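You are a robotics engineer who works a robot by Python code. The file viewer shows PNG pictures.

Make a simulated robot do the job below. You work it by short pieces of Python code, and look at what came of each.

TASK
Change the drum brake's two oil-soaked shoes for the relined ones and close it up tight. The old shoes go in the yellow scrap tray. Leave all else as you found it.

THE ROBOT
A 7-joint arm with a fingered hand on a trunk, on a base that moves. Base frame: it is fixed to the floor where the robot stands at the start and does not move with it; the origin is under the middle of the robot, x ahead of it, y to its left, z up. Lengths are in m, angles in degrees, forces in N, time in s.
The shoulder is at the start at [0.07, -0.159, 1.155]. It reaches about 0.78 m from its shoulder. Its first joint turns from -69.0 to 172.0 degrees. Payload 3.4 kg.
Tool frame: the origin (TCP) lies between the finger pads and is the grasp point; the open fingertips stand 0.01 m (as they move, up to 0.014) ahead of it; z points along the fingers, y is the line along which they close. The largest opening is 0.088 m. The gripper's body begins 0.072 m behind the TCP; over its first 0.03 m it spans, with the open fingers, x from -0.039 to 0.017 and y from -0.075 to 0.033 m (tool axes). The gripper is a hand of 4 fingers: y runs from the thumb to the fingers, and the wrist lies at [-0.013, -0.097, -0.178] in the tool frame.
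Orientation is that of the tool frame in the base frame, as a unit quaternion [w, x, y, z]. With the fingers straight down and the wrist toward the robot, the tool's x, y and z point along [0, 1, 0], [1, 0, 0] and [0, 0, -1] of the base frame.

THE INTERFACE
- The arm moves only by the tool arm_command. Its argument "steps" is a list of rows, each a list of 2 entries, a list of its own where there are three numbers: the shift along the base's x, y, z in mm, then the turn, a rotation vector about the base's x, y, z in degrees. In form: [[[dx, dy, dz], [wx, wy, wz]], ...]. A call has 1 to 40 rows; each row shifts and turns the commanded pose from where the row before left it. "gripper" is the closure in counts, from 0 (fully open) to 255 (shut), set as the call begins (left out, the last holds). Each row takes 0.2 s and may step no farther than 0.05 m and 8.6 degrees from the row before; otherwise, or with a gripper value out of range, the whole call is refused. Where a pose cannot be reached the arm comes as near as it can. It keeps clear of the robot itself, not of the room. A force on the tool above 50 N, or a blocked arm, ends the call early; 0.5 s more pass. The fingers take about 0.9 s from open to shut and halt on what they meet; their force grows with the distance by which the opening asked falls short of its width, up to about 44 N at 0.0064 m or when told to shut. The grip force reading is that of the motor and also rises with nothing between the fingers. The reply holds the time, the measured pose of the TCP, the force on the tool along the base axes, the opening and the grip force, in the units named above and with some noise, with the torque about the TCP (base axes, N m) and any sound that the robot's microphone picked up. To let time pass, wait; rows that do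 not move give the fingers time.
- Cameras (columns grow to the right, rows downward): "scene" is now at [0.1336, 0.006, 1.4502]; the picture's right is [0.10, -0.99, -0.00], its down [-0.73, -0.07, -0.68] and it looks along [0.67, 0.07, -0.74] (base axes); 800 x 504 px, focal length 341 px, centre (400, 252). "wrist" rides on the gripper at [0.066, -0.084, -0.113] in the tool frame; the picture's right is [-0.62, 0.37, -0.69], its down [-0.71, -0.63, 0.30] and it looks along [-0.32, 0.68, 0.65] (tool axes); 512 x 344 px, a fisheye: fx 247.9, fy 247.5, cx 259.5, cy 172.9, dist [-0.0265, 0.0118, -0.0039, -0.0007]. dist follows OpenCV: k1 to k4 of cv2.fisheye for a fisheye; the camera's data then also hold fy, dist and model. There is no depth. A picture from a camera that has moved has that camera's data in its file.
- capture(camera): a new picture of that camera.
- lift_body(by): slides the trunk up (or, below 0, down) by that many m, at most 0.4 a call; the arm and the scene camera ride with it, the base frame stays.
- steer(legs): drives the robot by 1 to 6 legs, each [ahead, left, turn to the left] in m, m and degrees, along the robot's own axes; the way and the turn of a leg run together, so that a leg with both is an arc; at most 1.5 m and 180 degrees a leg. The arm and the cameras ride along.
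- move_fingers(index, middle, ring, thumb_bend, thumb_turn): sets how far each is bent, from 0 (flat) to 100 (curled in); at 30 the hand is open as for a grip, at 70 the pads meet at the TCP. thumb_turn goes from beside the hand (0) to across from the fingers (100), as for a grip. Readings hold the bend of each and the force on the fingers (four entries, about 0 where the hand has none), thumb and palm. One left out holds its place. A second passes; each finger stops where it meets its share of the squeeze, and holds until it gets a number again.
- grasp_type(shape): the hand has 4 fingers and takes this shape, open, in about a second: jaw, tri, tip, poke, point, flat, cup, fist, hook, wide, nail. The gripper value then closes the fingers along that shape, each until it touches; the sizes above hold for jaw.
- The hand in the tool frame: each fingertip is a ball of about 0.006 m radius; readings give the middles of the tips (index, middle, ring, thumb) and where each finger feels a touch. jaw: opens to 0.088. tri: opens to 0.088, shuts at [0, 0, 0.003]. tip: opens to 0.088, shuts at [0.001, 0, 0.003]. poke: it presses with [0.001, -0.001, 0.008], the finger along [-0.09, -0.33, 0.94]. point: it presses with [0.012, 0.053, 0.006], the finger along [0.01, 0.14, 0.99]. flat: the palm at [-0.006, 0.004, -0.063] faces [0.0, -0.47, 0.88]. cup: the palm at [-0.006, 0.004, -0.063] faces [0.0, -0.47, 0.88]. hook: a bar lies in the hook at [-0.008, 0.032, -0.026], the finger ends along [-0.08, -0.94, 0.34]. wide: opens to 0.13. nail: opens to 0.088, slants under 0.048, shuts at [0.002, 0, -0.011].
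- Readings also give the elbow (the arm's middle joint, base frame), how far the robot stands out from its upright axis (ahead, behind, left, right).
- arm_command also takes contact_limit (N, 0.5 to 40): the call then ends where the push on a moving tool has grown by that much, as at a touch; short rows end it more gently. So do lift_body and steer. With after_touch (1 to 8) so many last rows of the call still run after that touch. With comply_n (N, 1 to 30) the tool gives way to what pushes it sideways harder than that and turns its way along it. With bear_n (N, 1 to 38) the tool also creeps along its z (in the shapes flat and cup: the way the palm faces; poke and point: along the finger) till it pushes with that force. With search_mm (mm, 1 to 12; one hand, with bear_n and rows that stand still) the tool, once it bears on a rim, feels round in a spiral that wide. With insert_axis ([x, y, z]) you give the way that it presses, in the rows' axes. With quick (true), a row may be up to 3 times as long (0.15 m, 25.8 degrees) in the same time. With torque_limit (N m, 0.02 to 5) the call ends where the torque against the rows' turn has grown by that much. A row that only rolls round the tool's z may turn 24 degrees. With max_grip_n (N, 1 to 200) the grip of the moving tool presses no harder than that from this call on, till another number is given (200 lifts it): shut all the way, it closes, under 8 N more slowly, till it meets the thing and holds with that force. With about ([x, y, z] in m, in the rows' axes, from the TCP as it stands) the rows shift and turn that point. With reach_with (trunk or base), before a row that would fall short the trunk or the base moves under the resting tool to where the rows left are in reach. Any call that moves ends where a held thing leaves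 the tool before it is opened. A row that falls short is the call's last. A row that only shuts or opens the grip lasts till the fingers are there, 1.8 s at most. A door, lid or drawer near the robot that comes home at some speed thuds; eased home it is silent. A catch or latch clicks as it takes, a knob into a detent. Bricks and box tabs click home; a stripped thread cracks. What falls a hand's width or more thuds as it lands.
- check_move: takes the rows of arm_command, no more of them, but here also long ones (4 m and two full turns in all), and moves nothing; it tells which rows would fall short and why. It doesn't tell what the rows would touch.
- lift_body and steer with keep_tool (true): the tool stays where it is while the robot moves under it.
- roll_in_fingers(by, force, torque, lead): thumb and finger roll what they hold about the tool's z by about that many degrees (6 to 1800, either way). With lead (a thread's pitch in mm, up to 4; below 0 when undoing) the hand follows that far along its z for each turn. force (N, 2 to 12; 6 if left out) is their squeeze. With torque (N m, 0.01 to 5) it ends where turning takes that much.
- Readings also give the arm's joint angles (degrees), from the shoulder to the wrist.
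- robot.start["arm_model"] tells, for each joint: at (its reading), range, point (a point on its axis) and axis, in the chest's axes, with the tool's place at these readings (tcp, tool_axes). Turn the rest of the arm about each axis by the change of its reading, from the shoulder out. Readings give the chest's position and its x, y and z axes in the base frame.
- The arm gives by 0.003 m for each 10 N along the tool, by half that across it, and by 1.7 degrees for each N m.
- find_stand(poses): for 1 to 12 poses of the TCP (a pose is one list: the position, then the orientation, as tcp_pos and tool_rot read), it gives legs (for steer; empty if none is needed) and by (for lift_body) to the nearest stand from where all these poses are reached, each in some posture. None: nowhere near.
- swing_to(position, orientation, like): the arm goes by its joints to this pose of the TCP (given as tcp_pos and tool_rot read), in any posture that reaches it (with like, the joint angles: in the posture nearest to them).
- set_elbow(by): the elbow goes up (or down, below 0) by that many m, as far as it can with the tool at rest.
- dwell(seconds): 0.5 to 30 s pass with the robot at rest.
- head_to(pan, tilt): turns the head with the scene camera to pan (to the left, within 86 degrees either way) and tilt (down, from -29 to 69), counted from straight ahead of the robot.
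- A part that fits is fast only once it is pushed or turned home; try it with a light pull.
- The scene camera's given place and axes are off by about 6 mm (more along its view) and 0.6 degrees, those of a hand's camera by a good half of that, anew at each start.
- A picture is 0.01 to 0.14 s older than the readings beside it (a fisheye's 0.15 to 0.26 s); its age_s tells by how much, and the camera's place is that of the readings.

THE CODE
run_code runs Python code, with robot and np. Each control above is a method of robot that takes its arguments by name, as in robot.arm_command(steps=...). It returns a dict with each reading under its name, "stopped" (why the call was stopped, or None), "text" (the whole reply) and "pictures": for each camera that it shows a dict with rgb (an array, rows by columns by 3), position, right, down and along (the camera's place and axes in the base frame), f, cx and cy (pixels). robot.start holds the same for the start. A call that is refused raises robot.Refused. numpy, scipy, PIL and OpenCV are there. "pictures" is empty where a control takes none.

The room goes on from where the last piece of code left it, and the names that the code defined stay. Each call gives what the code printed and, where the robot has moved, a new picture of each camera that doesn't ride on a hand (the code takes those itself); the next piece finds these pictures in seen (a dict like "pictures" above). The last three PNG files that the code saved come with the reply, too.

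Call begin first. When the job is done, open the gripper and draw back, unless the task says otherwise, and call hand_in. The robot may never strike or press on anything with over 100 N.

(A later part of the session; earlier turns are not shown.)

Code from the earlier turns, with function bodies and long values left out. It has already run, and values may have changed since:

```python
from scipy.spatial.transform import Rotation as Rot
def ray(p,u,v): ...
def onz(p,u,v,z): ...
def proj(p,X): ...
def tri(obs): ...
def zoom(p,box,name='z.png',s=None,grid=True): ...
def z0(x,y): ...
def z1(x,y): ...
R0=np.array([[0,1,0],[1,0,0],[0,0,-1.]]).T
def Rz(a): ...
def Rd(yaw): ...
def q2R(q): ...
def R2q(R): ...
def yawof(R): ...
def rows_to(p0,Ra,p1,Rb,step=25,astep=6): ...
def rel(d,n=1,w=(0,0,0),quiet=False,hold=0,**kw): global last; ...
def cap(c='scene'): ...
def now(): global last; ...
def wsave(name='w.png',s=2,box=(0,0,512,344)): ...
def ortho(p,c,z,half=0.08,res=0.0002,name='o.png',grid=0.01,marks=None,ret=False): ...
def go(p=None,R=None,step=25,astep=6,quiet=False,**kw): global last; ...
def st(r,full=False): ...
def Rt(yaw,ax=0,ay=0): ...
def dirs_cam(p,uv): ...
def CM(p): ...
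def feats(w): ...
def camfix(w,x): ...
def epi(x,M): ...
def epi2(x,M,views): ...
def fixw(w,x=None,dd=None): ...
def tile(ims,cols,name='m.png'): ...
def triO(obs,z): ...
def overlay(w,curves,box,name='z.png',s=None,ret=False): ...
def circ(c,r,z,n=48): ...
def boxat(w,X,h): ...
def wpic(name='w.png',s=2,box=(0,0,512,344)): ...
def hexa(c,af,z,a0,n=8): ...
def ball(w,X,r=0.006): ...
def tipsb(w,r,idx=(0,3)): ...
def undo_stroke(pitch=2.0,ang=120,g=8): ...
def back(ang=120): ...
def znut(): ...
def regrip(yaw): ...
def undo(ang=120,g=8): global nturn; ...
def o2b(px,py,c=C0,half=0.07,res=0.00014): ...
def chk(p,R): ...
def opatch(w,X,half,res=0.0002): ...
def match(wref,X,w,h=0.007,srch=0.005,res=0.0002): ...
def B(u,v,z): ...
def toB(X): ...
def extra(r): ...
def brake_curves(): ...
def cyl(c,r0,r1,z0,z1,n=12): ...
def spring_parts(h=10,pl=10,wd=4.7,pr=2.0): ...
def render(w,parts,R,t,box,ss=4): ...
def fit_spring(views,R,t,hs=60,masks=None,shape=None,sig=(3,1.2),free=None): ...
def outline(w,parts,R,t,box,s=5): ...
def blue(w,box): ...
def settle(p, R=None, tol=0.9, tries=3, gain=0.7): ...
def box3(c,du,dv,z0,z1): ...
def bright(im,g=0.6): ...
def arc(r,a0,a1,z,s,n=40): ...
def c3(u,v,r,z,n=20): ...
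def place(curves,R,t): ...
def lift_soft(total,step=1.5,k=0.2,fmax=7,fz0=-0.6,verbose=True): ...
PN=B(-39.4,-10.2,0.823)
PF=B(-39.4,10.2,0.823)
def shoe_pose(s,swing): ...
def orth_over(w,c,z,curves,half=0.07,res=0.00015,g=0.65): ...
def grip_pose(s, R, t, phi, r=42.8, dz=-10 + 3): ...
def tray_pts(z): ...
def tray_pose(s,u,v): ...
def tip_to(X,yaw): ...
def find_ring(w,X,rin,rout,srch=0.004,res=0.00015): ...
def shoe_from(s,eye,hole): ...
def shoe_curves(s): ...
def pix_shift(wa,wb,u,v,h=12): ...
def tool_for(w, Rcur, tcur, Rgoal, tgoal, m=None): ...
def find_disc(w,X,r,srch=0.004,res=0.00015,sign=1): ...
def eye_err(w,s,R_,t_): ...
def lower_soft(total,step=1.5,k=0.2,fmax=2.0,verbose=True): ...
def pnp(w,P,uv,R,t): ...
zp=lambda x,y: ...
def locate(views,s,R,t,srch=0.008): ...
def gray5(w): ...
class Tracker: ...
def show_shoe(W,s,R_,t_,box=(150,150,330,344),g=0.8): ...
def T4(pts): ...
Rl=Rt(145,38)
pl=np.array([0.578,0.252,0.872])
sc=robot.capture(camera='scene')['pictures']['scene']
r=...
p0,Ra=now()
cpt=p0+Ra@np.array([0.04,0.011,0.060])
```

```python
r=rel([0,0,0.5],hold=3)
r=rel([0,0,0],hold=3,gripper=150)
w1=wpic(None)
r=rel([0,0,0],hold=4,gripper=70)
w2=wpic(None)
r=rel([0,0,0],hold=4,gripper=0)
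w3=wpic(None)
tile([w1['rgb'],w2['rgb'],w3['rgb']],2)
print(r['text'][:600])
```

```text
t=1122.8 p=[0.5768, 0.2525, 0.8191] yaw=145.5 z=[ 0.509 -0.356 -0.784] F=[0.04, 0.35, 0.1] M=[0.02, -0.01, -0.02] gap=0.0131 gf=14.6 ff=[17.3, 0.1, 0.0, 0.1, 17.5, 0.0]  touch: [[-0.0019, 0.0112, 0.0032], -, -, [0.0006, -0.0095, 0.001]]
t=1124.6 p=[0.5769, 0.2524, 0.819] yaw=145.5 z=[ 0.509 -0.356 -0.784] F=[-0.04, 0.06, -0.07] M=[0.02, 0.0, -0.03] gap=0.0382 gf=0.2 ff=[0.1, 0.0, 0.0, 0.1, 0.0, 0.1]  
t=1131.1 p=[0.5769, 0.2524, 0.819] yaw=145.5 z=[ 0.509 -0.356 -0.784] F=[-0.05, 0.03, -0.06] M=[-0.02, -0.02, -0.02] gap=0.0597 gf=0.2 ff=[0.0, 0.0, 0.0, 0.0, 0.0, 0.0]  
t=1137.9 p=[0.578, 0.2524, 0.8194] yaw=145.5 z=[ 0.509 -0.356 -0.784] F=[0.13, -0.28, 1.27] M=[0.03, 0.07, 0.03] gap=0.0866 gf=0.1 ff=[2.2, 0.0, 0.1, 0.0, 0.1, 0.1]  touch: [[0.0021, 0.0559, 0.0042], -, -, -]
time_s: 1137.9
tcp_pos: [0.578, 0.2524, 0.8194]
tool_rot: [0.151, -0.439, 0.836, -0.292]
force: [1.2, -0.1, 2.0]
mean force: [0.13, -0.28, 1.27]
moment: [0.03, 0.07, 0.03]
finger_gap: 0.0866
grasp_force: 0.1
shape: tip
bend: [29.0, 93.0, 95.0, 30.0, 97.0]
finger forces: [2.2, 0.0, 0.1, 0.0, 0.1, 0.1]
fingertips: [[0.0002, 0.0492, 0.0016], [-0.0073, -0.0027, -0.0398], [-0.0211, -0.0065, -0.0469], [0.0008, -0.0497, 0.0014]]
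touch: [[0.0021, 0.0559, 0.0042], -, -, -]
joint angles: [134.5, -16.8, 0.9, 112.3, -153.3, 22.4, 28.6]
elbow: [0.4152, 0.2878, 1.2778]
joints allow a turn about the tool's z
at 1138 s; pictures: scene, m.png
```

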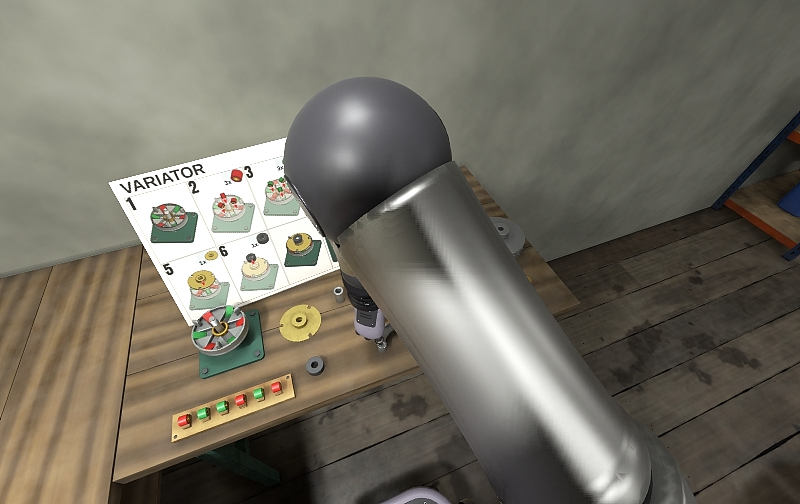

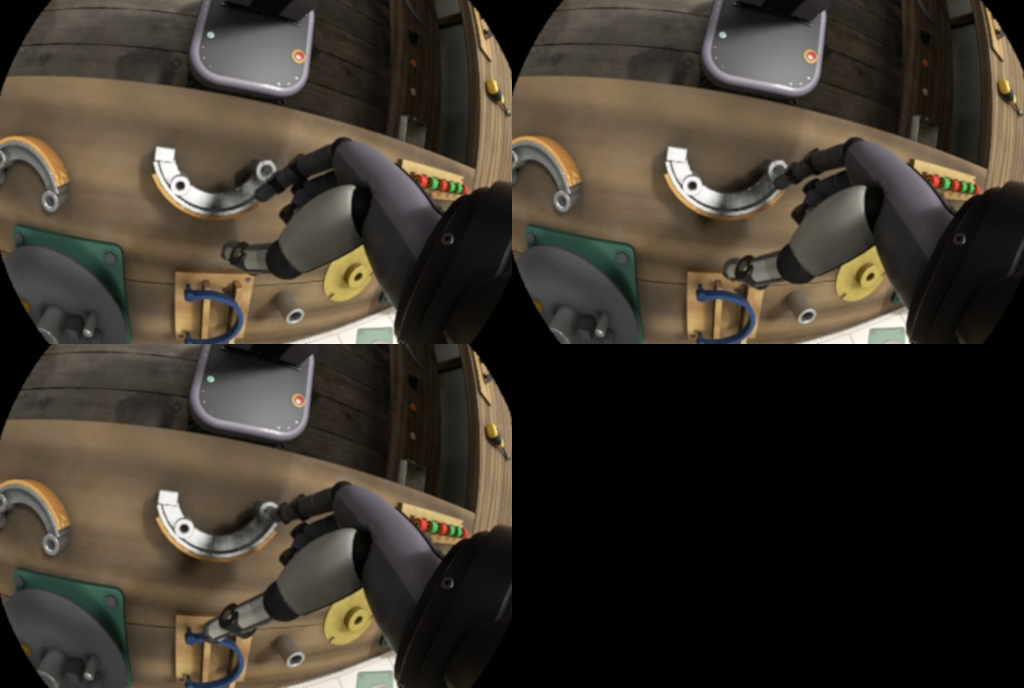

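```python
r=rel([0,0,6],n=3,hold=2)
r=rel([0,0,40],n=3,hold=2)
wa=wpic('w.png')
ortho(wa,(0.56,0.2),0.780,half=0.08,res=0.0002,name='o.png')
```

```text
t=1139.6 p=[0.5771, 0.2516, 0.8257] yaw=145.5 z=[ 0.509 -0.356 -0.784] F=[0.22, -0.26, -0.05] M=[0.03, 0.0, 0.03] gap=0.0882 gf=0.1 ff=[0.0, 0.0, 0.0, 0.0, 0.1, 0.1]  
t=1140.6 p=[0.5772, 0.252, 0.8656] yaw=145.4 z=[ 0.508 -0.356 -0.784] F=[-0.04, -0.12, 0.55] M=[0.01, -0.02, 0.02] gap=0.0882 gf=0.2 ff=[0.1, 0.1, 0.2, 0.1, 0.0, 0.0]
at 1141 s; pictures: scene, w.png, o.png
```

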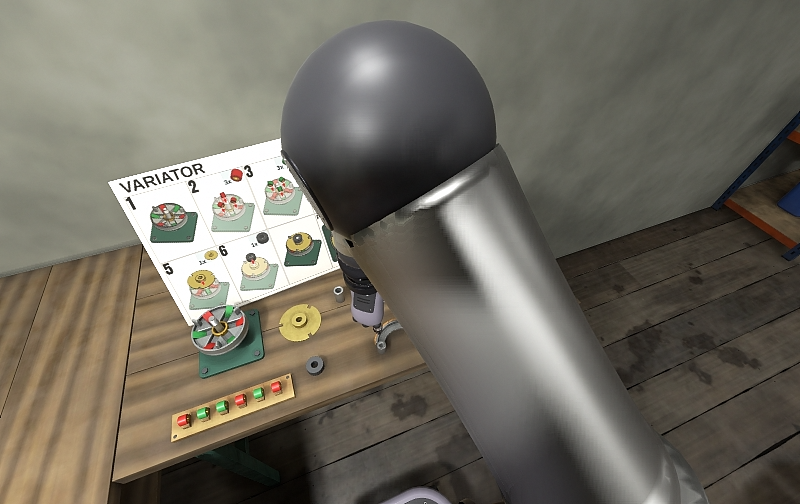

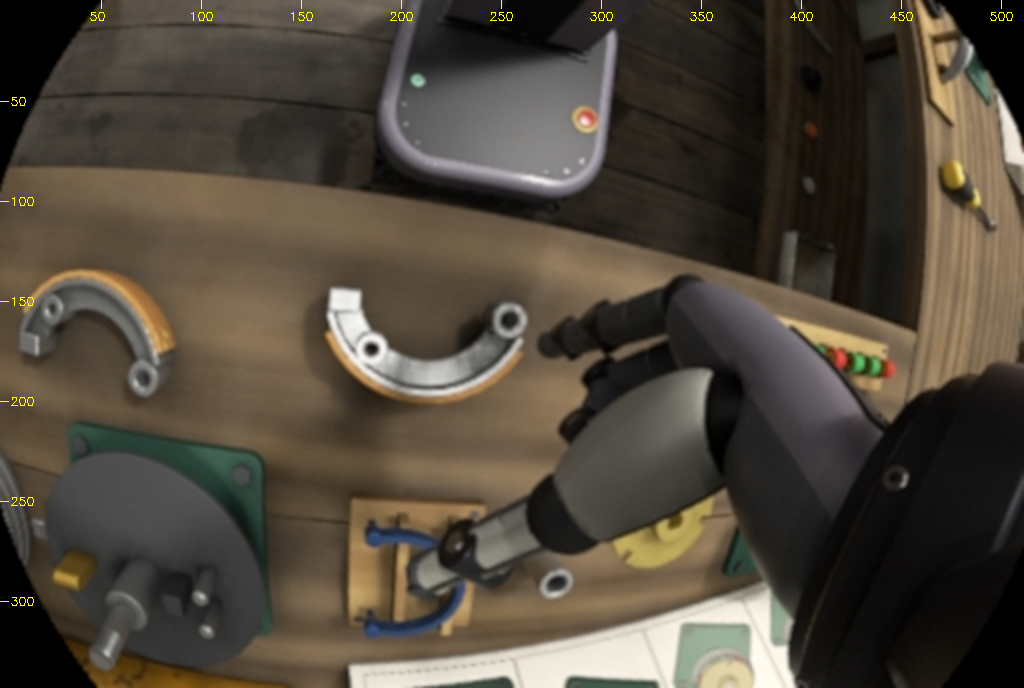

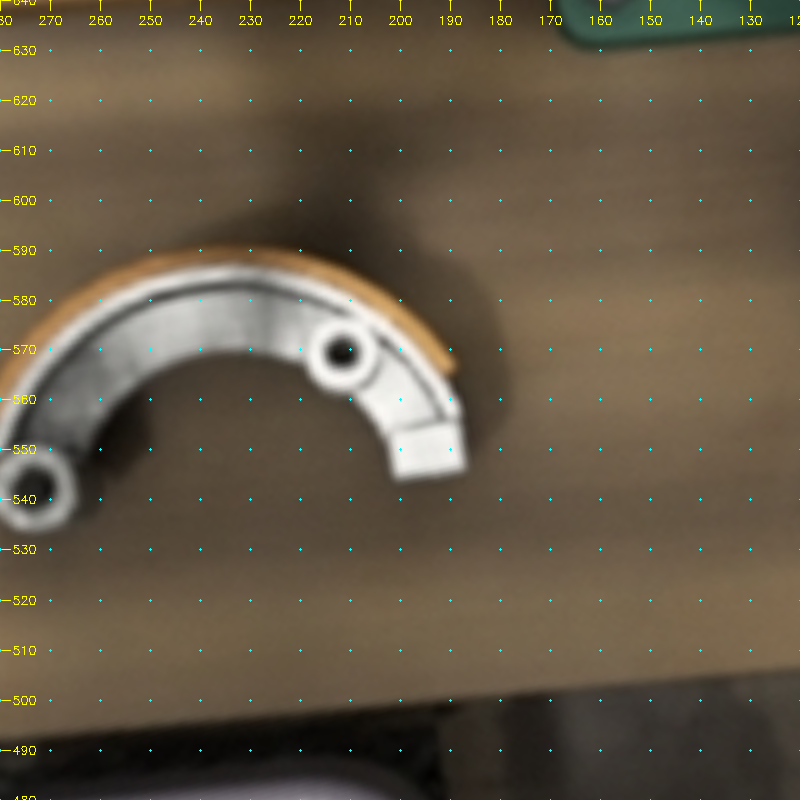

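```python
Rf,tf,a=shoe_from(1,np.array([0.5423,0.273,0.780]),np.array([0.5698,0.2115,0.780]))
Rf,tf=locate([wa],1,Rf,tf)
eyeF=Rf@np.array([-0.0394,0.0102,0])+tf
print(eyeF,PF,PN)
yb=yawof(Rf@R0)+180+22
print(yb)
chk(eyeF+[0,0,0.07],Rd(yb)); chk(eyeF+[0,0,-0.002],Rd(yb)); chk(np.array([*PF[:2],0.86]),Rd(121.5)); chk(np.array([*PF[:2],0.82]),Rd(121.5))
```

```text
[(array([542. , 273.4]), 0.82), (array([569.5, 211.8]), 0.56)]
[0.5361 0.2333 0.78  ] 6.2258677152457125 0.06752707933861699
[0.5419 0.2736 0.78  ] [0.711  0.1483 0.823 ] [0.6907 0.1463 0.823 ]
118.2258677152457
[0.5419 0.2736 0.85  ] every row is in reach
[0.5419 0.2736 0.778 ] every row is in reach
[0.711  0.1483 0.86  ] every row is in reach
[0.711  0.1483 0.82  ] would fall short: row 6 (row 6: the arm is stretched; short by 0.004 m and 1.0 degrees; the last pose is in reach with the trunk moved by -0.05 m; with reach_with the robot looks for a place from which the rows are in reach)
at 1143 s; pictures: scene
```

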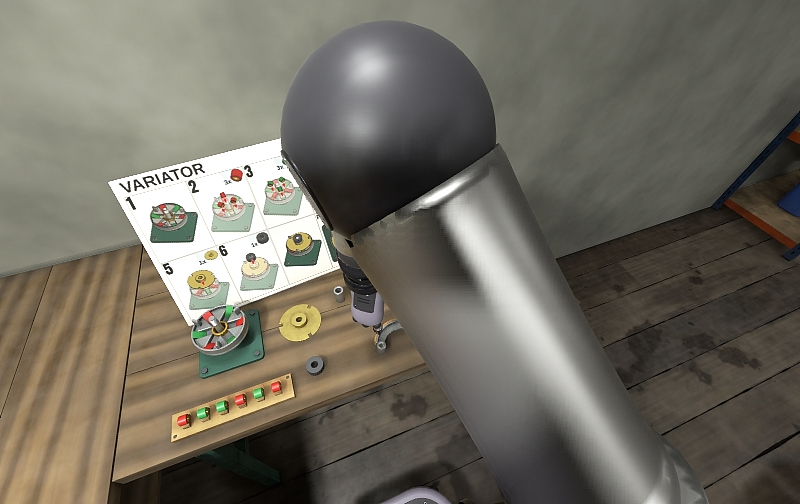

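```python
def pq(p,R):
    if np.isscalar(R): R=Rd(R)
    q=Rot.from_matrix(R).as_quat(); return [*map(float,p),float(q[3]),*map(float,q[:3])]
poses=[pq([0.542,0.274,0.777],118),pq([0.542,0.274,0.87],118),pq([0.73,0.148,0.81],125),pq([0.607,0.0986,0.777],67),pq([0.71,0.146,0.81],70),pq([0.72,0.108,0.86],130)]
r=robot.find_stand(poses=poses); print(r['text'][:500])
r=go(np.array([0.56,0.26,0.88]),Rd(118),astep=5)
print(r['joint angles'],r['elbow'])
w=wpic('w.png')
```

```text
legs: [[0.15, -0.075, 0.0]]
by: 0.0
t=1146.2 p=[0.5607, 0.2603, 0.8802] yaw=117.8 z=[-0.002  0.001 -1.   ] F=[-0.4, -0.3, 0.5] M=[0.0, 0.07, 0.02] gap=0.0882 gf=0.0 ff=[0.1, 0.1, 0.0, 0.0, 0.0, 0.1]  
[134.8, 1.4, -7.5, 102.1, -137.6, 61.3, 30.7] [0.434, 0.1998, 1.2881]
at 1147 s; pictures: scene, w.png
```

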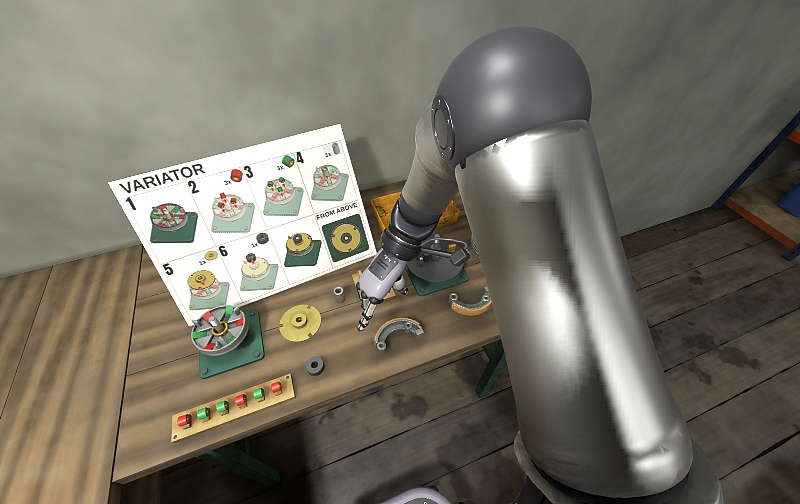

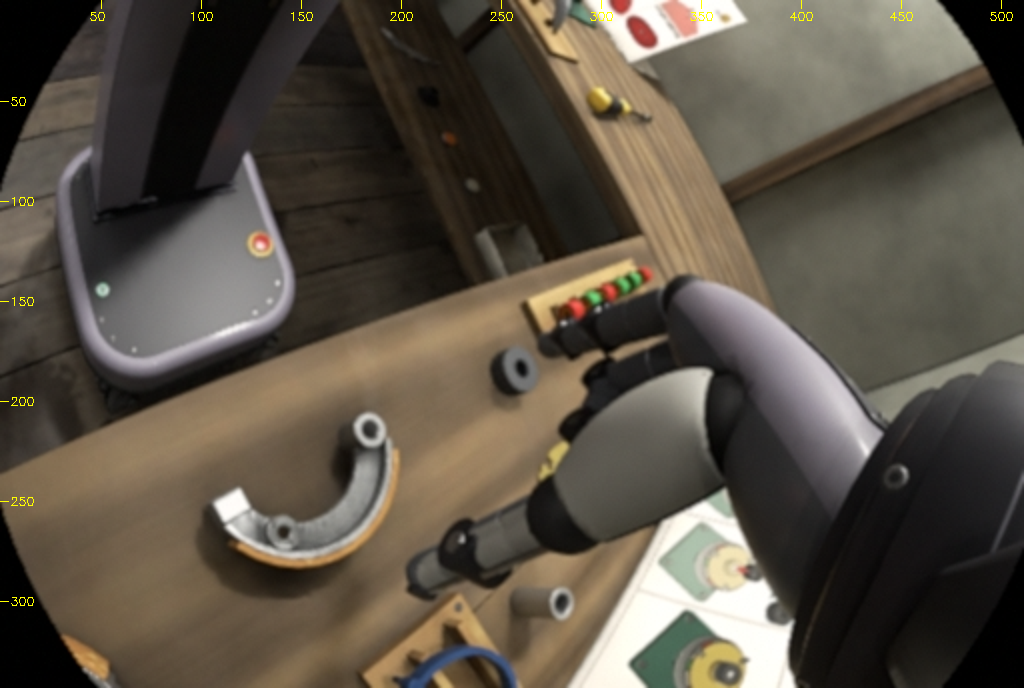

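```python
r=rel([0,0,30],n=2,quiet=True)
r=robot.steer(legs=[[0.07,-0.045,0]],keep_tool=True); last=r; st(r); print(r['robot x, y, heading'],r['joint angles'],r['elbow'],r['chest position'])
for p,y in [([0.542,0.274,0.777],118),([0.711,0.148,0.815],122),([0.607,0.0986,0.777],67),([0.69,0.146,0.815],70),([0.705,0.108,0.865],160)]: chk(np.array(p),y)
w=wpic('w.png')
```

```text
t=1150.5 p=[0.5591, 0.2591, 0.9095] yaw=117.7 z=[-0.     0.002 -1.   ] F=[1.3, 0.4, -0.3] M=[0.01, 0.01, 0.02] gap=0.0882 gf=0.1 ff=[0.0, 0.0, 0.1, 0.0, 0.0, 0.0]  
[0.2019, 0.2964, 6.0] [148.8, -2.8, -1.8, 121.9, -132.0, 54.7, 29.4] [0.4563, 0.177, 1.3337] [0.2037, 0.2996, 1.1101]
[0.542 0.274 0.777] every row is in reach
[0.711 0.148 0.815] every row is in reach
[0.607  0.0986 0.777 ] every row is in reach
[0.69  0.146 0.815] every row is in reach
[0.705 0.108 0.865] every row is in reach
at 1154 s; pictures: scene, w.png
```

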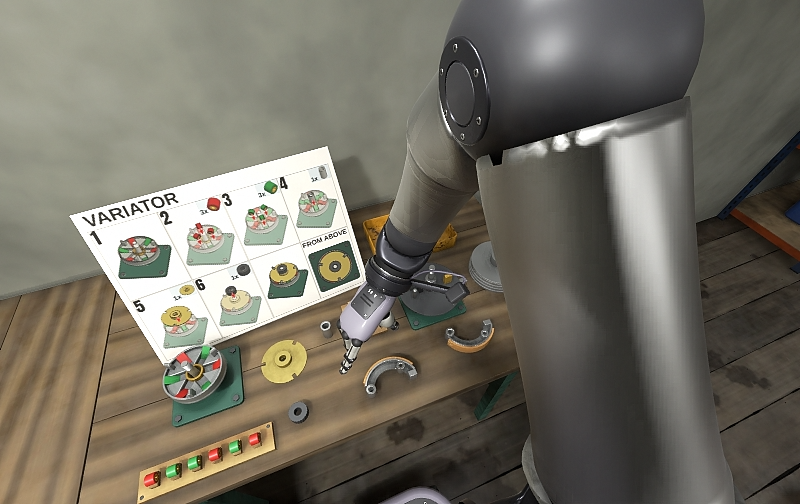

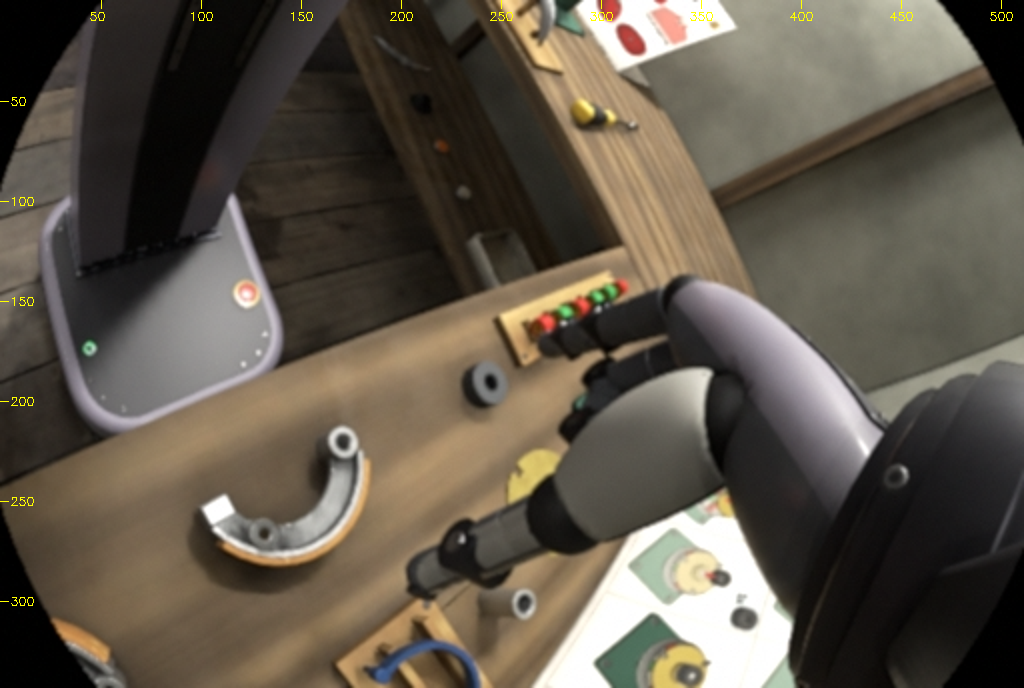

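```python
r=robot.grasp_type(shape='tri')
r=rel([0,0,0],hold=3,gripper=178)
print(r['fingertips'])
r=go(np.array([*PF[:2],0.915]),Rd(121.5))
w1=wpic('w.png')
r=go(np.array([*PF[:2],0.880]),Rd(121.5))
w2=wpic(None)
ims=[overlay(w,brake_curves()+[np.vstack([circ(P[:2],0.0036,0.8245,12) for P in (PN,PF)])],(130,160,290,300),None,s=4,ret=True) for w in (w1,w2)]
tile([bright(i,0.8) for i in ims],2)
```

```text
t=1156.5 p=[0.5592, 0.2589, 0.9096] yaw=117.7 z=[-0.     0.002 -1.   ] F=[0.19, 0.07, -0.04] M=[-0.01, 0.0, 0.0] gap=0.0259 gf=0.0 ff=[0.0, 0.1, 0.0, 0.0, 0.0, 0.0]  
[[0.0069, 0.0188, 0.003], [-0.0071, 0.0182, 0.0037], [-0.0209, -0.0061, -0.0463], [-0.0005, -0.0204, 0.0019]]
t=1159.2 p=[0.712, 0.1494, 0.9154] yaw=121.4 z=[-0.002  0.006 -1.   ] F=[-0.5, 0.1, -0.1] M=[0.01, 0.04, 0.01] gap=0.0256 gf=0.1 ff=[0.0, 0.0, 0.0, 0.0, 0.1, 0.0]  
t=1161.2 p=[0.7109, 0.1479, 0.8802] yaw=121.3 z=[-0.006  0.    -1.   ] F=[0.3, 0.3, 0.2] M=[-0.01, 0.02, -0.02] gap=0.0256 gf=0.1 ff=[0.0, 0.1, 0.0, 0.0, 0.0, 0.0]
at 1162 s; pictures: scene, w.png, m.png
```

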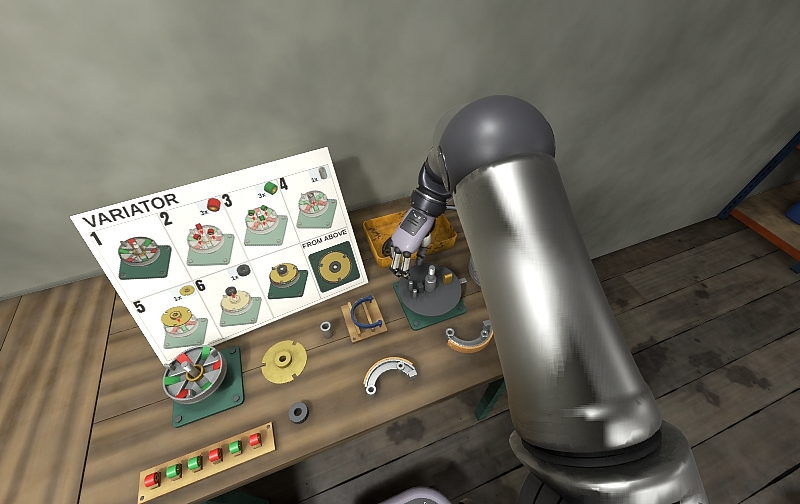

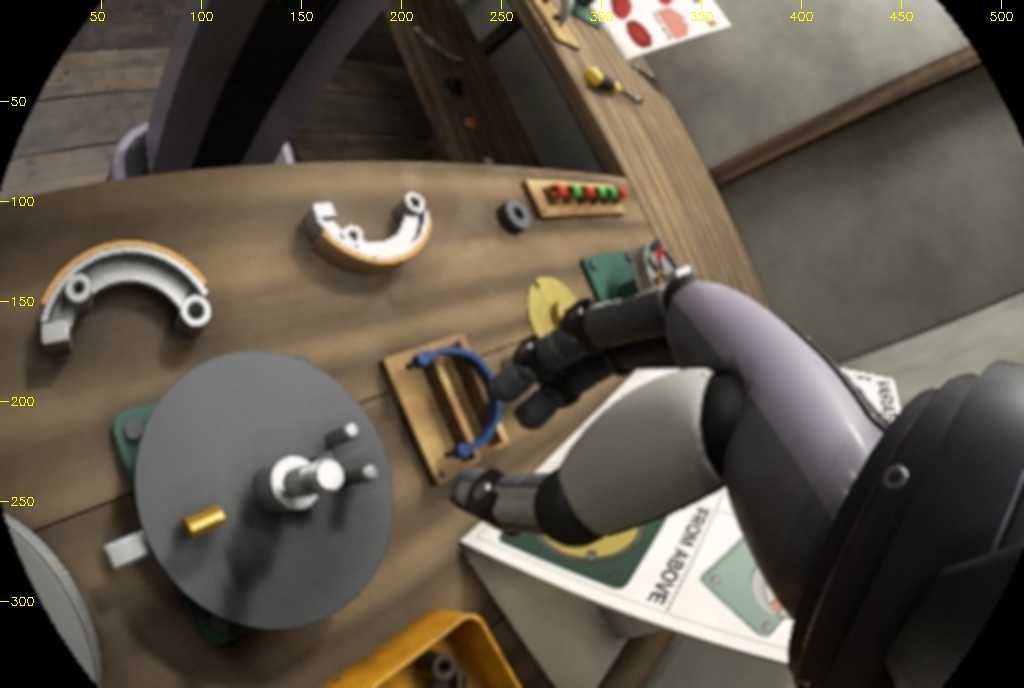

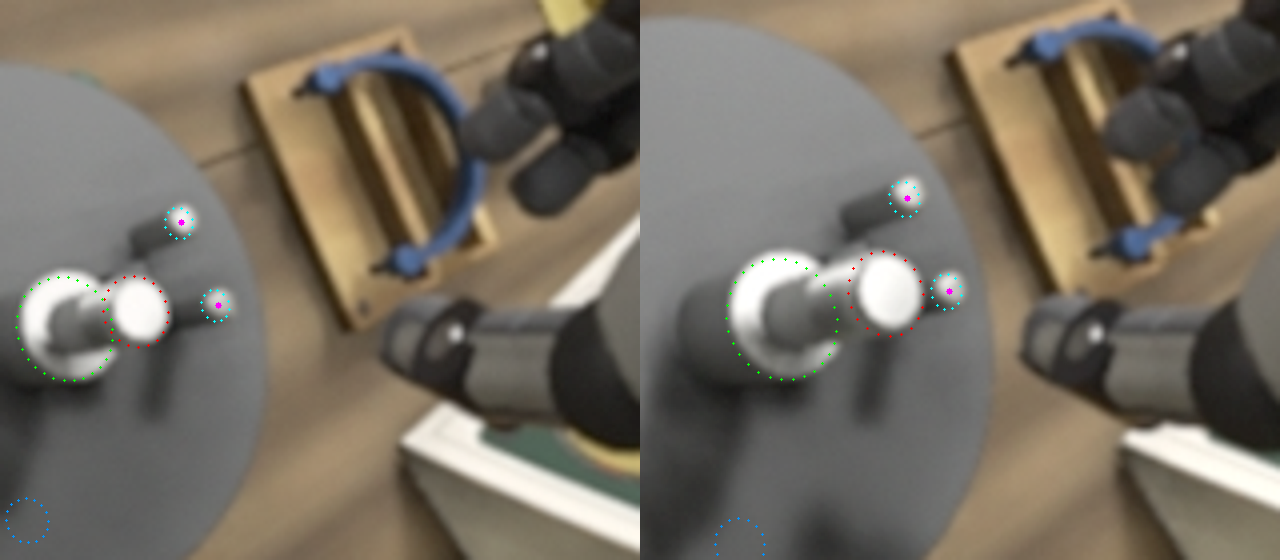

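```python
r=go(np.array([PF[0]-0.0005,PF[1],0.845]),Rd(121.5),step=10,contact_limit=4)
w1=wpic(None)
if not r['stopped']:
    r=go(np.array([PF[0]-0.0005,PF[1],0.822]),Rd(121.5),step=6,contact_limit=4)
w2=wpic(None)
ims=[overlay(w,brake_curves()+[tipsb(w,r,(0,1,3))],(170,150,330,300),None,s=4,ret=True) for w in (w1,w2)]
tile([bright(i,0.8) for i in ims],2)
```

```text
t=1164.1 p=[0.71, 0.1492, 0.8457] yaw=121.3 z=[ 0.001 -0.002 -1.   ] F=[-0.1, -0.5, -0.7] M=[-0.02, -0.02, 0.0] gap=0.0256 gf=0.1 ff=[0.0, 0.1, 0.1, 0.0, 0.1, 0.0]  
t=1166.8 p=[0.7102, 0.1485, 0.8207] yaw=121.8 z=[ 0.001 -0.002 -1.   ] F=[0.0, 0.3, -0.3] M=[-0.02, 0.01, 0.01] gap=0.0256 gf=0.0 ff=[0.0, 0.0, 0.0, 0.0, 0.1, 0.1]
at 1167 s; pictures: scene, m.png
```

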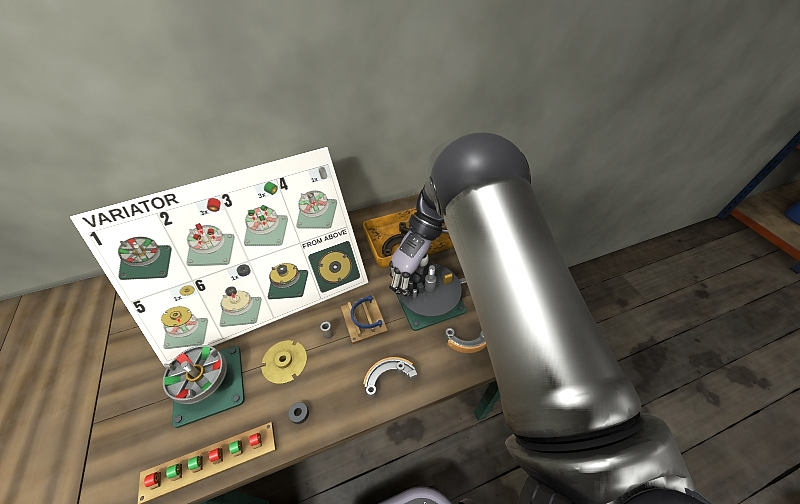

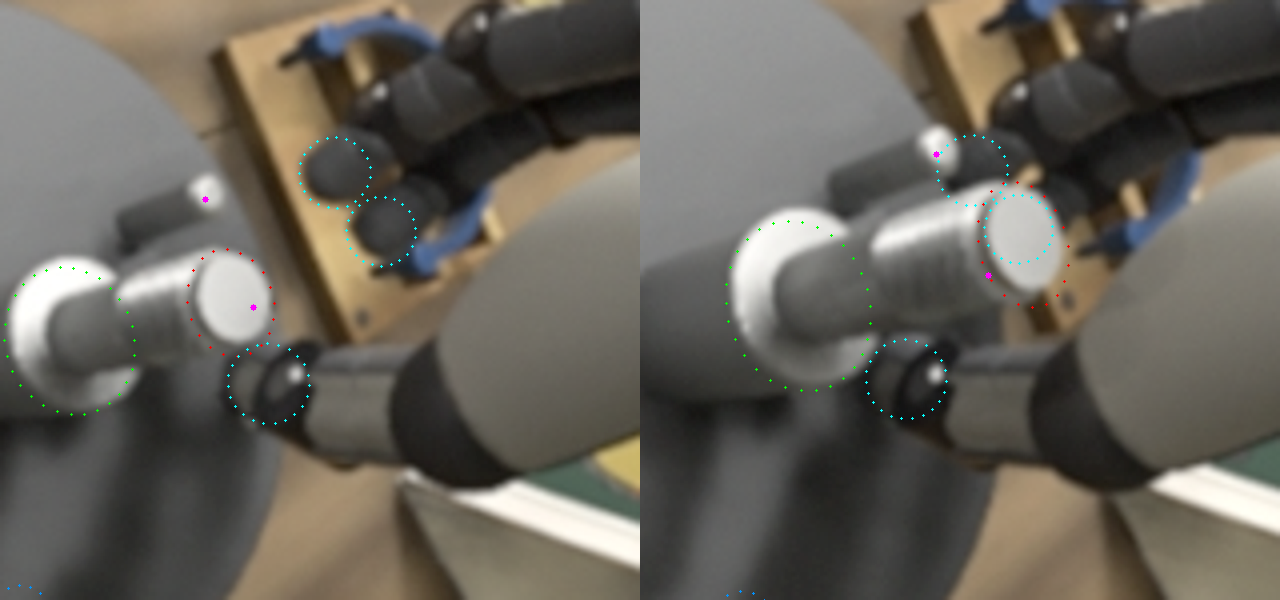

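```python
def avg(n=5):
    global last
    rs=[robot.dwell(seconds=0.5) for _ in range(n)]; last=rs[-1]
    p=np.mean([r['tcp_pos'] for r in rs],0); R=Rot.from_matrix(np.array([q2R(r['tool_rot']) for r in rs])).mean().as_matrix()
    T=np.mean([r['fingertips'] for r in rs],0); F=np.mean([r['mean force'] for r in rs],0); M=np.mean([r['moment'] for r in rs],0); ff=np.mean([r['finger forces'] for r in rs],0)
    return dict(p=p,R=R,T=T,F=F,M=M,ff=ff,r=rs[-1])
def cc3(T,idx=(0,1,3)):
    P=T[list(idx),:2]; A=2*(P[1:]-P[0]); b=(P[1:]**2).sum(1)-(P[0]**2).sum(); c=np.linalg.solve(A,b); return c,np.linalg.norm(P[0]-c)
def rep3(a):
    c,rad=cc3(a['T']); X=a['p']+a['R']@np.array([*c,0.003])
    print('tcp',a['p'].round(4),'tips',(a['T'][[0,1,3]]*1000).round(1).tolist(),'c',(c*1000).round(1),'r',round(rad*1000-6,1),'X',X.round(4),'F',a['F'].round(2),'ff',a['ff'].round(1),'touch',a['r']['touch'])
    return X,c
r=rel([0,0,0],hold=8,gripper=255,max_grip_n=6)
a=avg(); Xp,c=rep3(a)
w=wpic('w.png',s=5,box=(170,150,330,300))
```

```text
t=1169.8 p=[0.7108, 0.1475, 0.8209] yaw=121.8 z=[ 0.001 -0.004 -1.   ] F=[0.81, -1.19, -0.09] M=[0.03, 0.04, -0.02] gap=0.0029 gf=5.4 ff=[1.9, 1.1, 0.0, 0.0, 5.1, 0.0]  touch: [[0.0031, 0.0023, 0.0028], [-0.0034, 0.0015, 0.002], -, [0.0003, -0.004, 0.002]]
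tcp [0.7108 0.1474 0.8208] tips [[7.0, 4.2, 3.1], [-7.7, 2.9, 2.3], [-0.3, -8.8, 1.1]] c [ 0.  -0.4] r 2.4 X [0.711  0.147  0.8178] F [ 1.41 -2.61  0.05] ff [1.9 1.4 0.  0.  4.9 0. ] touch [[0.0024, 0.0021, 0.0027], [-0.0027, 0.0012, 0.0016], None, [0.0002, -0.0031, 0.0015]]
at 1173 s; pictures: scene, w.png
```

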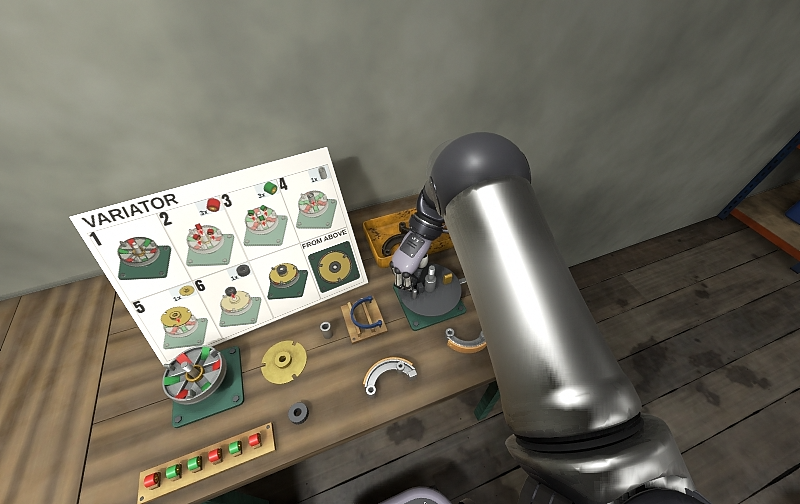

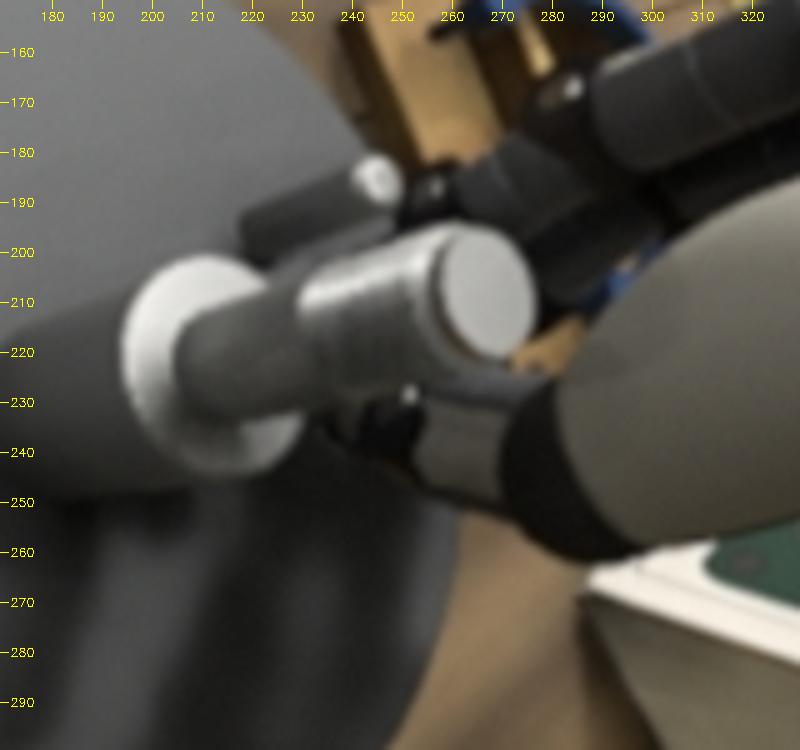

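```python
PFt=Xp.copy()
r=rel([0,0,0],hold=3,gripper=178)
r=rel([0,0,80],n=5)
r=go(np.array([*eyeF[:2],0.89]),Rd(118))
r=go(np.array([*eyeF[:2],0.835]),Rd(118))
wb=wpic(None)
r=go(np.array([*eyeF[:2],0.805]),Rd(118))
wc=wpic('w.png')
Rf,tf=locate([wb,wc],1,Rf,tf)
eyeF=Rf@np.array([-0.0394,0.0102,0])+tf; print(eyeF)
im=overlay(wc,place(shoe_curves(1),Rf,tf)+[tipsb(wc,r,(0,1,3))],(100,160,300,320),'z.png')
```

```text
t=1174.6 p=[0.7121, 0.1486, 0.8209] yaw=121.8 z=[ 0.001 -0.002 -1.   ] F=[0.53, -0.64, -0.32] M=[0.02, 0.0, -0.02] gap=0.0273 gf=0.1 ff=[0.0, 0.0, 0.1, 0.1, 0.0, 0.0]  
t=1176.1 p=[0.7123, 0.1497, 0.9006] yaw=121.8 z=[ 0.001 -0.002 -1.   ] F=[0.5, 0.3, 0.2] M=[-0.03, 0.01, -0.01] gap=0.0273 gf=0.1 ff=[0.0, 0.0, 0.0, 0.1, 0.0, 0.0]  
t=1179.0 p=[0.5393, 0.2741, 0.891] yaw=118.2 z=[ 0.01  -0.006 -1.   ] F=[0.4, -0.4, -0.4] M=[0.03, 0.0, -0.02] gap=0.0273 gf=0.0 ff=[0.0, 0.0, 0.0, 0.0, 0.0, 0.0]  
t=1180.6 p=[0.5425, 0.2721, 0.8344] yaw=117.9 z=[-0.002  0.001 -1.   ] F=[-0.7, -0.4, 0.0] M=[0.02, 0.01, -0.01] gap=0.0273 gf=0.0 ff=[0.0, 0.0, 0.0, 0.0, 0.0, 0.0]  
t=1182.5 p=[0.5423, 0.2743, 0.806] yaw=117.9 z=[-0.002  0.001 -1.   ] F=[-0.9, 0.2, -0.4] M=[-0.02, 0.01, -0.03] gap=0.0273 gf=0.0 ff=[0.0, 0.0, 0.0, 0.0, 0.1, 0.1]  
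[(array([542.2, 272.7]), 0.84), (array([542.1, 272.7]), 0.43), (array([569. , 210.7]), 0.64), (array([569.7, 210.9]), 0.72)]
[0.536  0.2326 0.78  ] 5.871379629785167 0.0676116166255428
[0.5421 0.2729 0.78  ]
at 1183 s; pictures: scene, w.png, z.png
```

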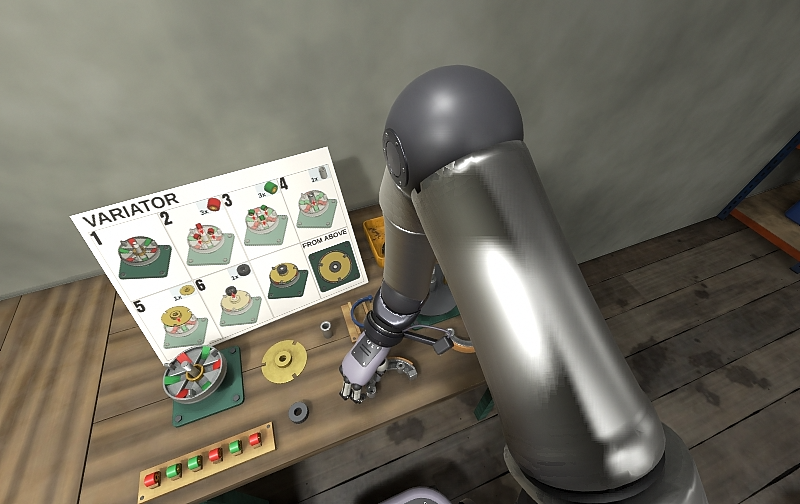

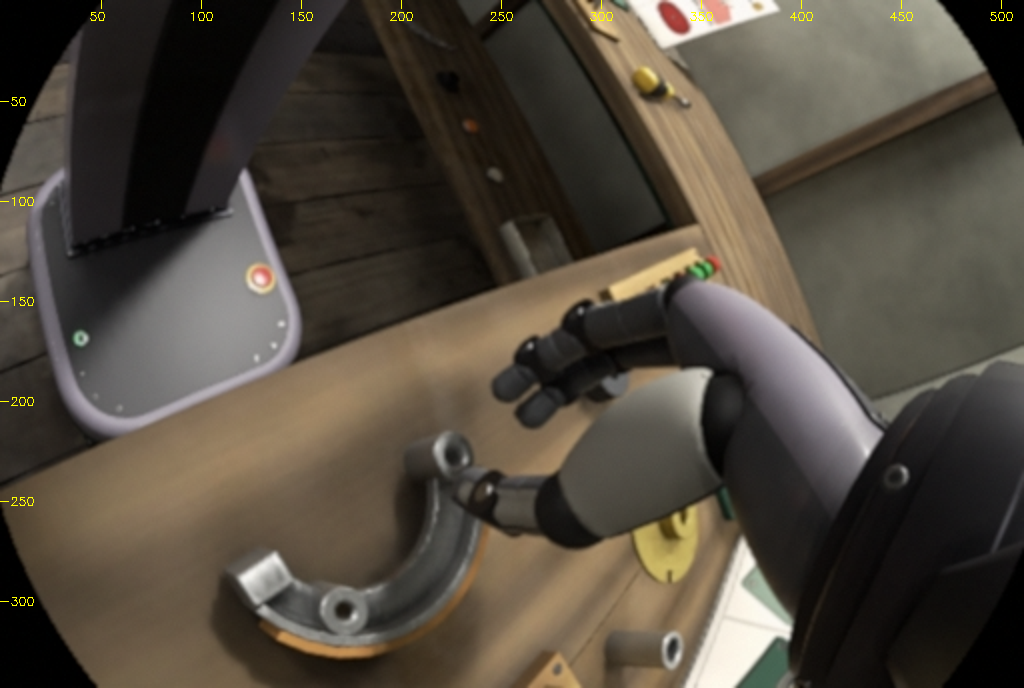

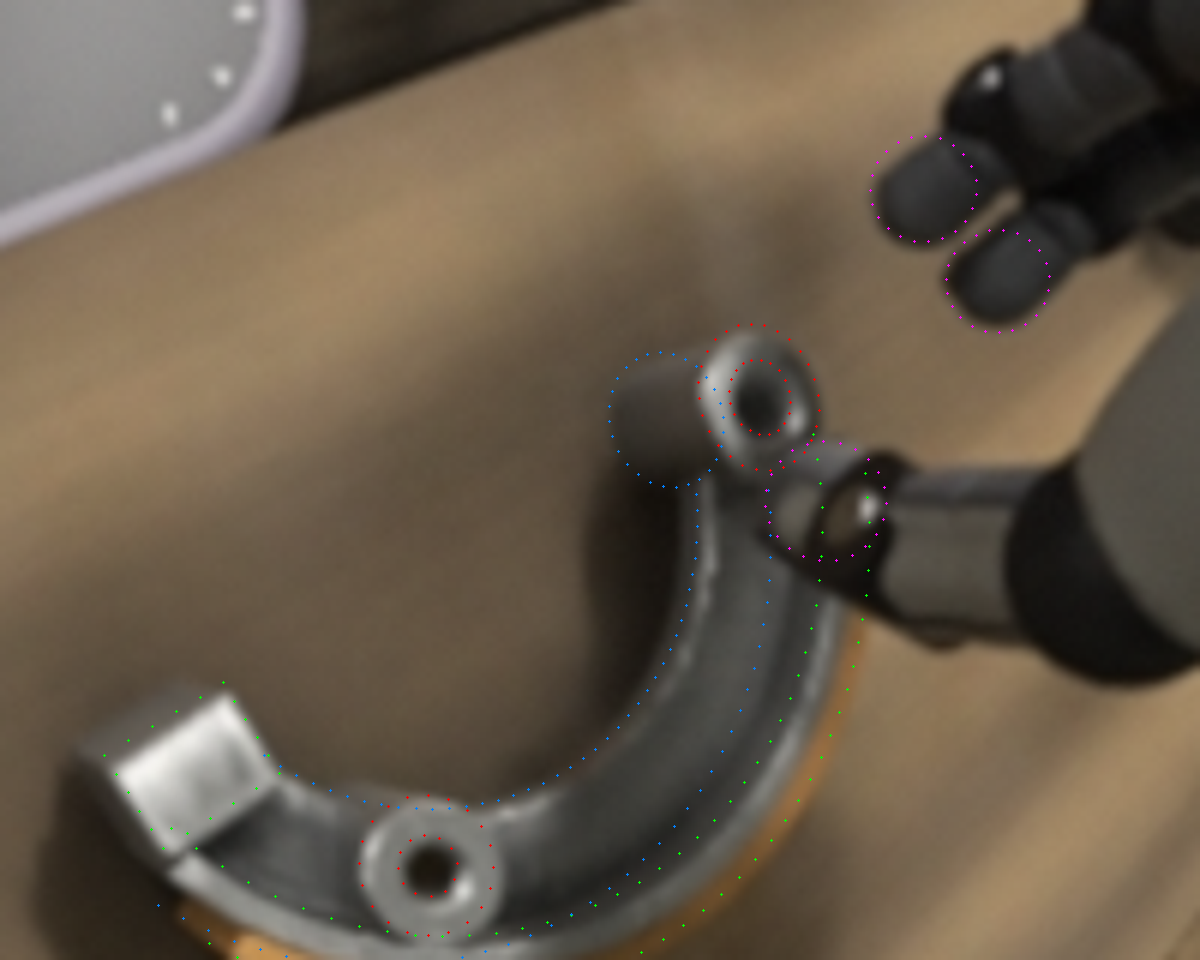

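```python
pg=np.array([0.5422,0.2728,0.7768])
r=go(pg+[0,0,0.010],Rd(118),step=8)
r=go(pg,Rd(118),step=3,contact_limit=3)
wpre=settle(pg,tol=0.7)
st(last)
overlay(wpre,place(shoe_curves(1),Rf,tf)+[tipsb(wpre,last,(0,1,3))],(130,160,310,330),'z.png')
```

```text
t=1184.7 p=[0.5412, 0.2724, 0.7863] yaw=118.2 z=[-0.002  0.001 -1.   ] F=[-0.1, -0.3, -0.8] M=[0.03, -0.02, -0.07] gap=0.0273 gf=0.1 ff=[0.1, 0.0, 0.1, 0.0, 0.0, 0.0]  
t=1186.7 p=[0.5437, 0.2727, 0.7758] yaw=118.0 z=[ 0.  0. -1.] F=[1.3, -0.9, 1.0] M=[0.01, -0.01, -0.01] gap=0.0273 gf=0.0 ff=[0.0, 0.0, 0.0, 0.0, 0.1, 0.0]  
settled, err [ 0.1  0.1 -0. ] yaw 118.0
t=1187.3 p=[0.5432, 0.2724, 0.7763] yaw=118.0 z=[ 0.  0. -1.] F=[0.18, -0.25, 0.07] M=[0.0, 0.0, 0.01] gap=0.0273 gf=0.1 ff=[0.1, 0.0, 0.1, 0.0, 0.1, 0.1]
at 1187 s; pictures: scene, z.png
```

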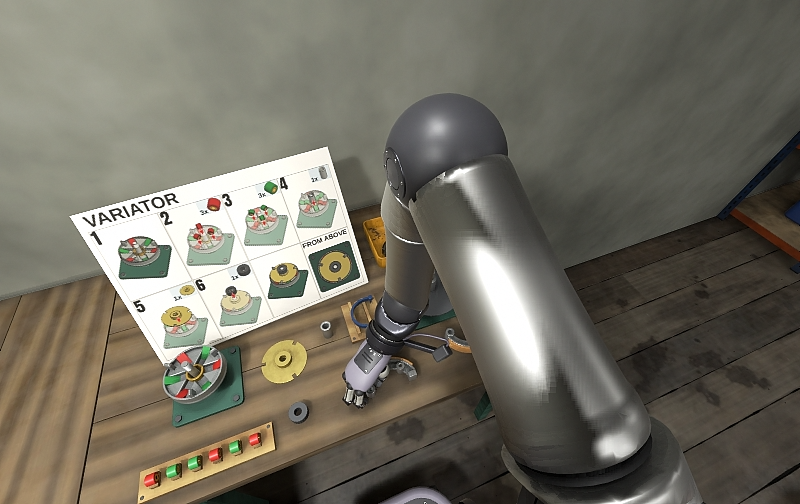

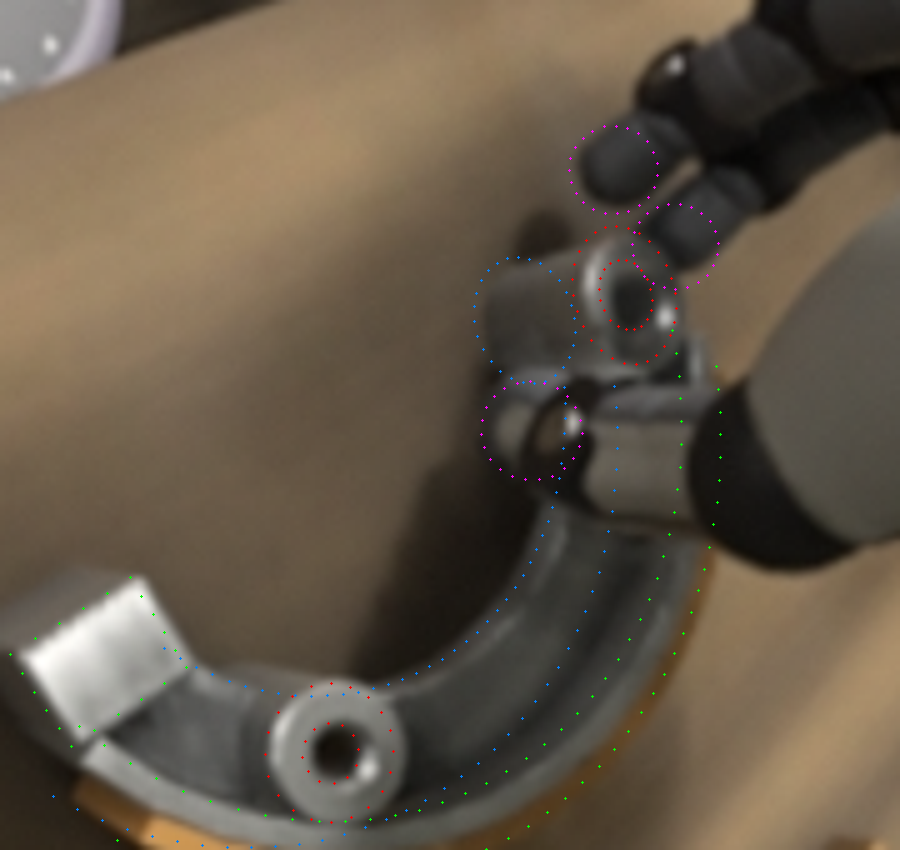

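```python
r=rel([0,0,0],hold=8,gripper=255,max_grip_n=16)
a=avg(3); X,c=rep3(a)
wg=wpic(None)
Rf2,tf2=locate([wg],1,Rf,tf,srch=0.003)
im1=overlay(wg,place(shoe_curves(1),Rf,tf)+[tipsb(wg,last,(0,1,3))],(130,160,310,330),None,s=4,ret=True)
r=rel([0,0,6],n=4,hold=3)
a=avg(3); X,c=rep3(a)
wl=wpic(None)
dp=wl['position']-wg['position']
im2=overlay(wl,place(shoe_curves(1),Rf,tf+dp)+[tipsb(wl,last,(0,1,3))],(130,160,310,330),None,s=4,ret=True)
tile([im1,im2],2)
```

```text
t=1189.9 p=[0.5432, 0.2723, 0.7763] yaw=118.0 z=[-0.     0.002 -1.   ] F=[-0.13, -0.02, 0.02] M=[0.03, 0.02, 0.01] gap=0.0071 gf=10.7 ff=[3.2, 9.7, 0.0, 0.0, 10.0, 0.1]  touch: [[0.0031, 0.0007, 0.0018], [-0.0048, 0.0084, 0.0039], -, [-0.0011, -0.0077, 0.0022]]
tcp [0.5433 0.2724 0.7762] tips [[7.0, 3.1, 2.4], [-8.0, 11.2, 3.7], [0.3, -11.0, 2.1]] c [-4.5 -0.1] r 5.9 X [0.5473 0.2744 0.7732] F [-0.18 -0.1   0.09] ff [2.2 9.  0.  0.  9.3 0. ] touch [[0.0033, 0.0009, 0.0018], [-0.0074, 0.0069, 0.0036], None, [-0.0016, -0.0075, 0.0018]]
[(array([545.1, 275.9]), 0.16), (array([569.6, 212.9]), 0.73)]
[0.5372 0.2361 0.78  ] 3.4019473136992104 0.06756552821833829
t=1193.4 p=[0.5424, 0.2736, 0.7834] yaw=118.0 z=[-0.     0.002 -1.   ] F=[0.28, -0.21, -0.8] M=[0.01, 0.01, 0.0] gap=0.0062 gf=10.3 ff=[2.0, 11.5, 0.1, 0.0, 10.8, 0.1]  touch: [[0.003, 0.001, 0.0034], [-0.0054, 0.0082, 0.0042], -, [-0.0027, -0.007, 0.0021]]
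tcp [0.5425 0.2736 0.7833] tips [[6.8, 2.7, 3.4], [-7.3, 10.0, 2.8], [-1.6, -12.0, 2.5]] c [-4.  -0.9] r 5.4 X [0.5464 0.2747 0.7803] F [-0.06  0.04 -0.74] ff [ 1.  10.   0.   0.1  9.9  0. ] touch [[0.0017, -0.0001, 0.0032], [-0.0076, 0.0075, 0.0041], None, [-0.0023, -0.0078, 0.0026]]
at 1195 s; pictures: scene, m.png
```

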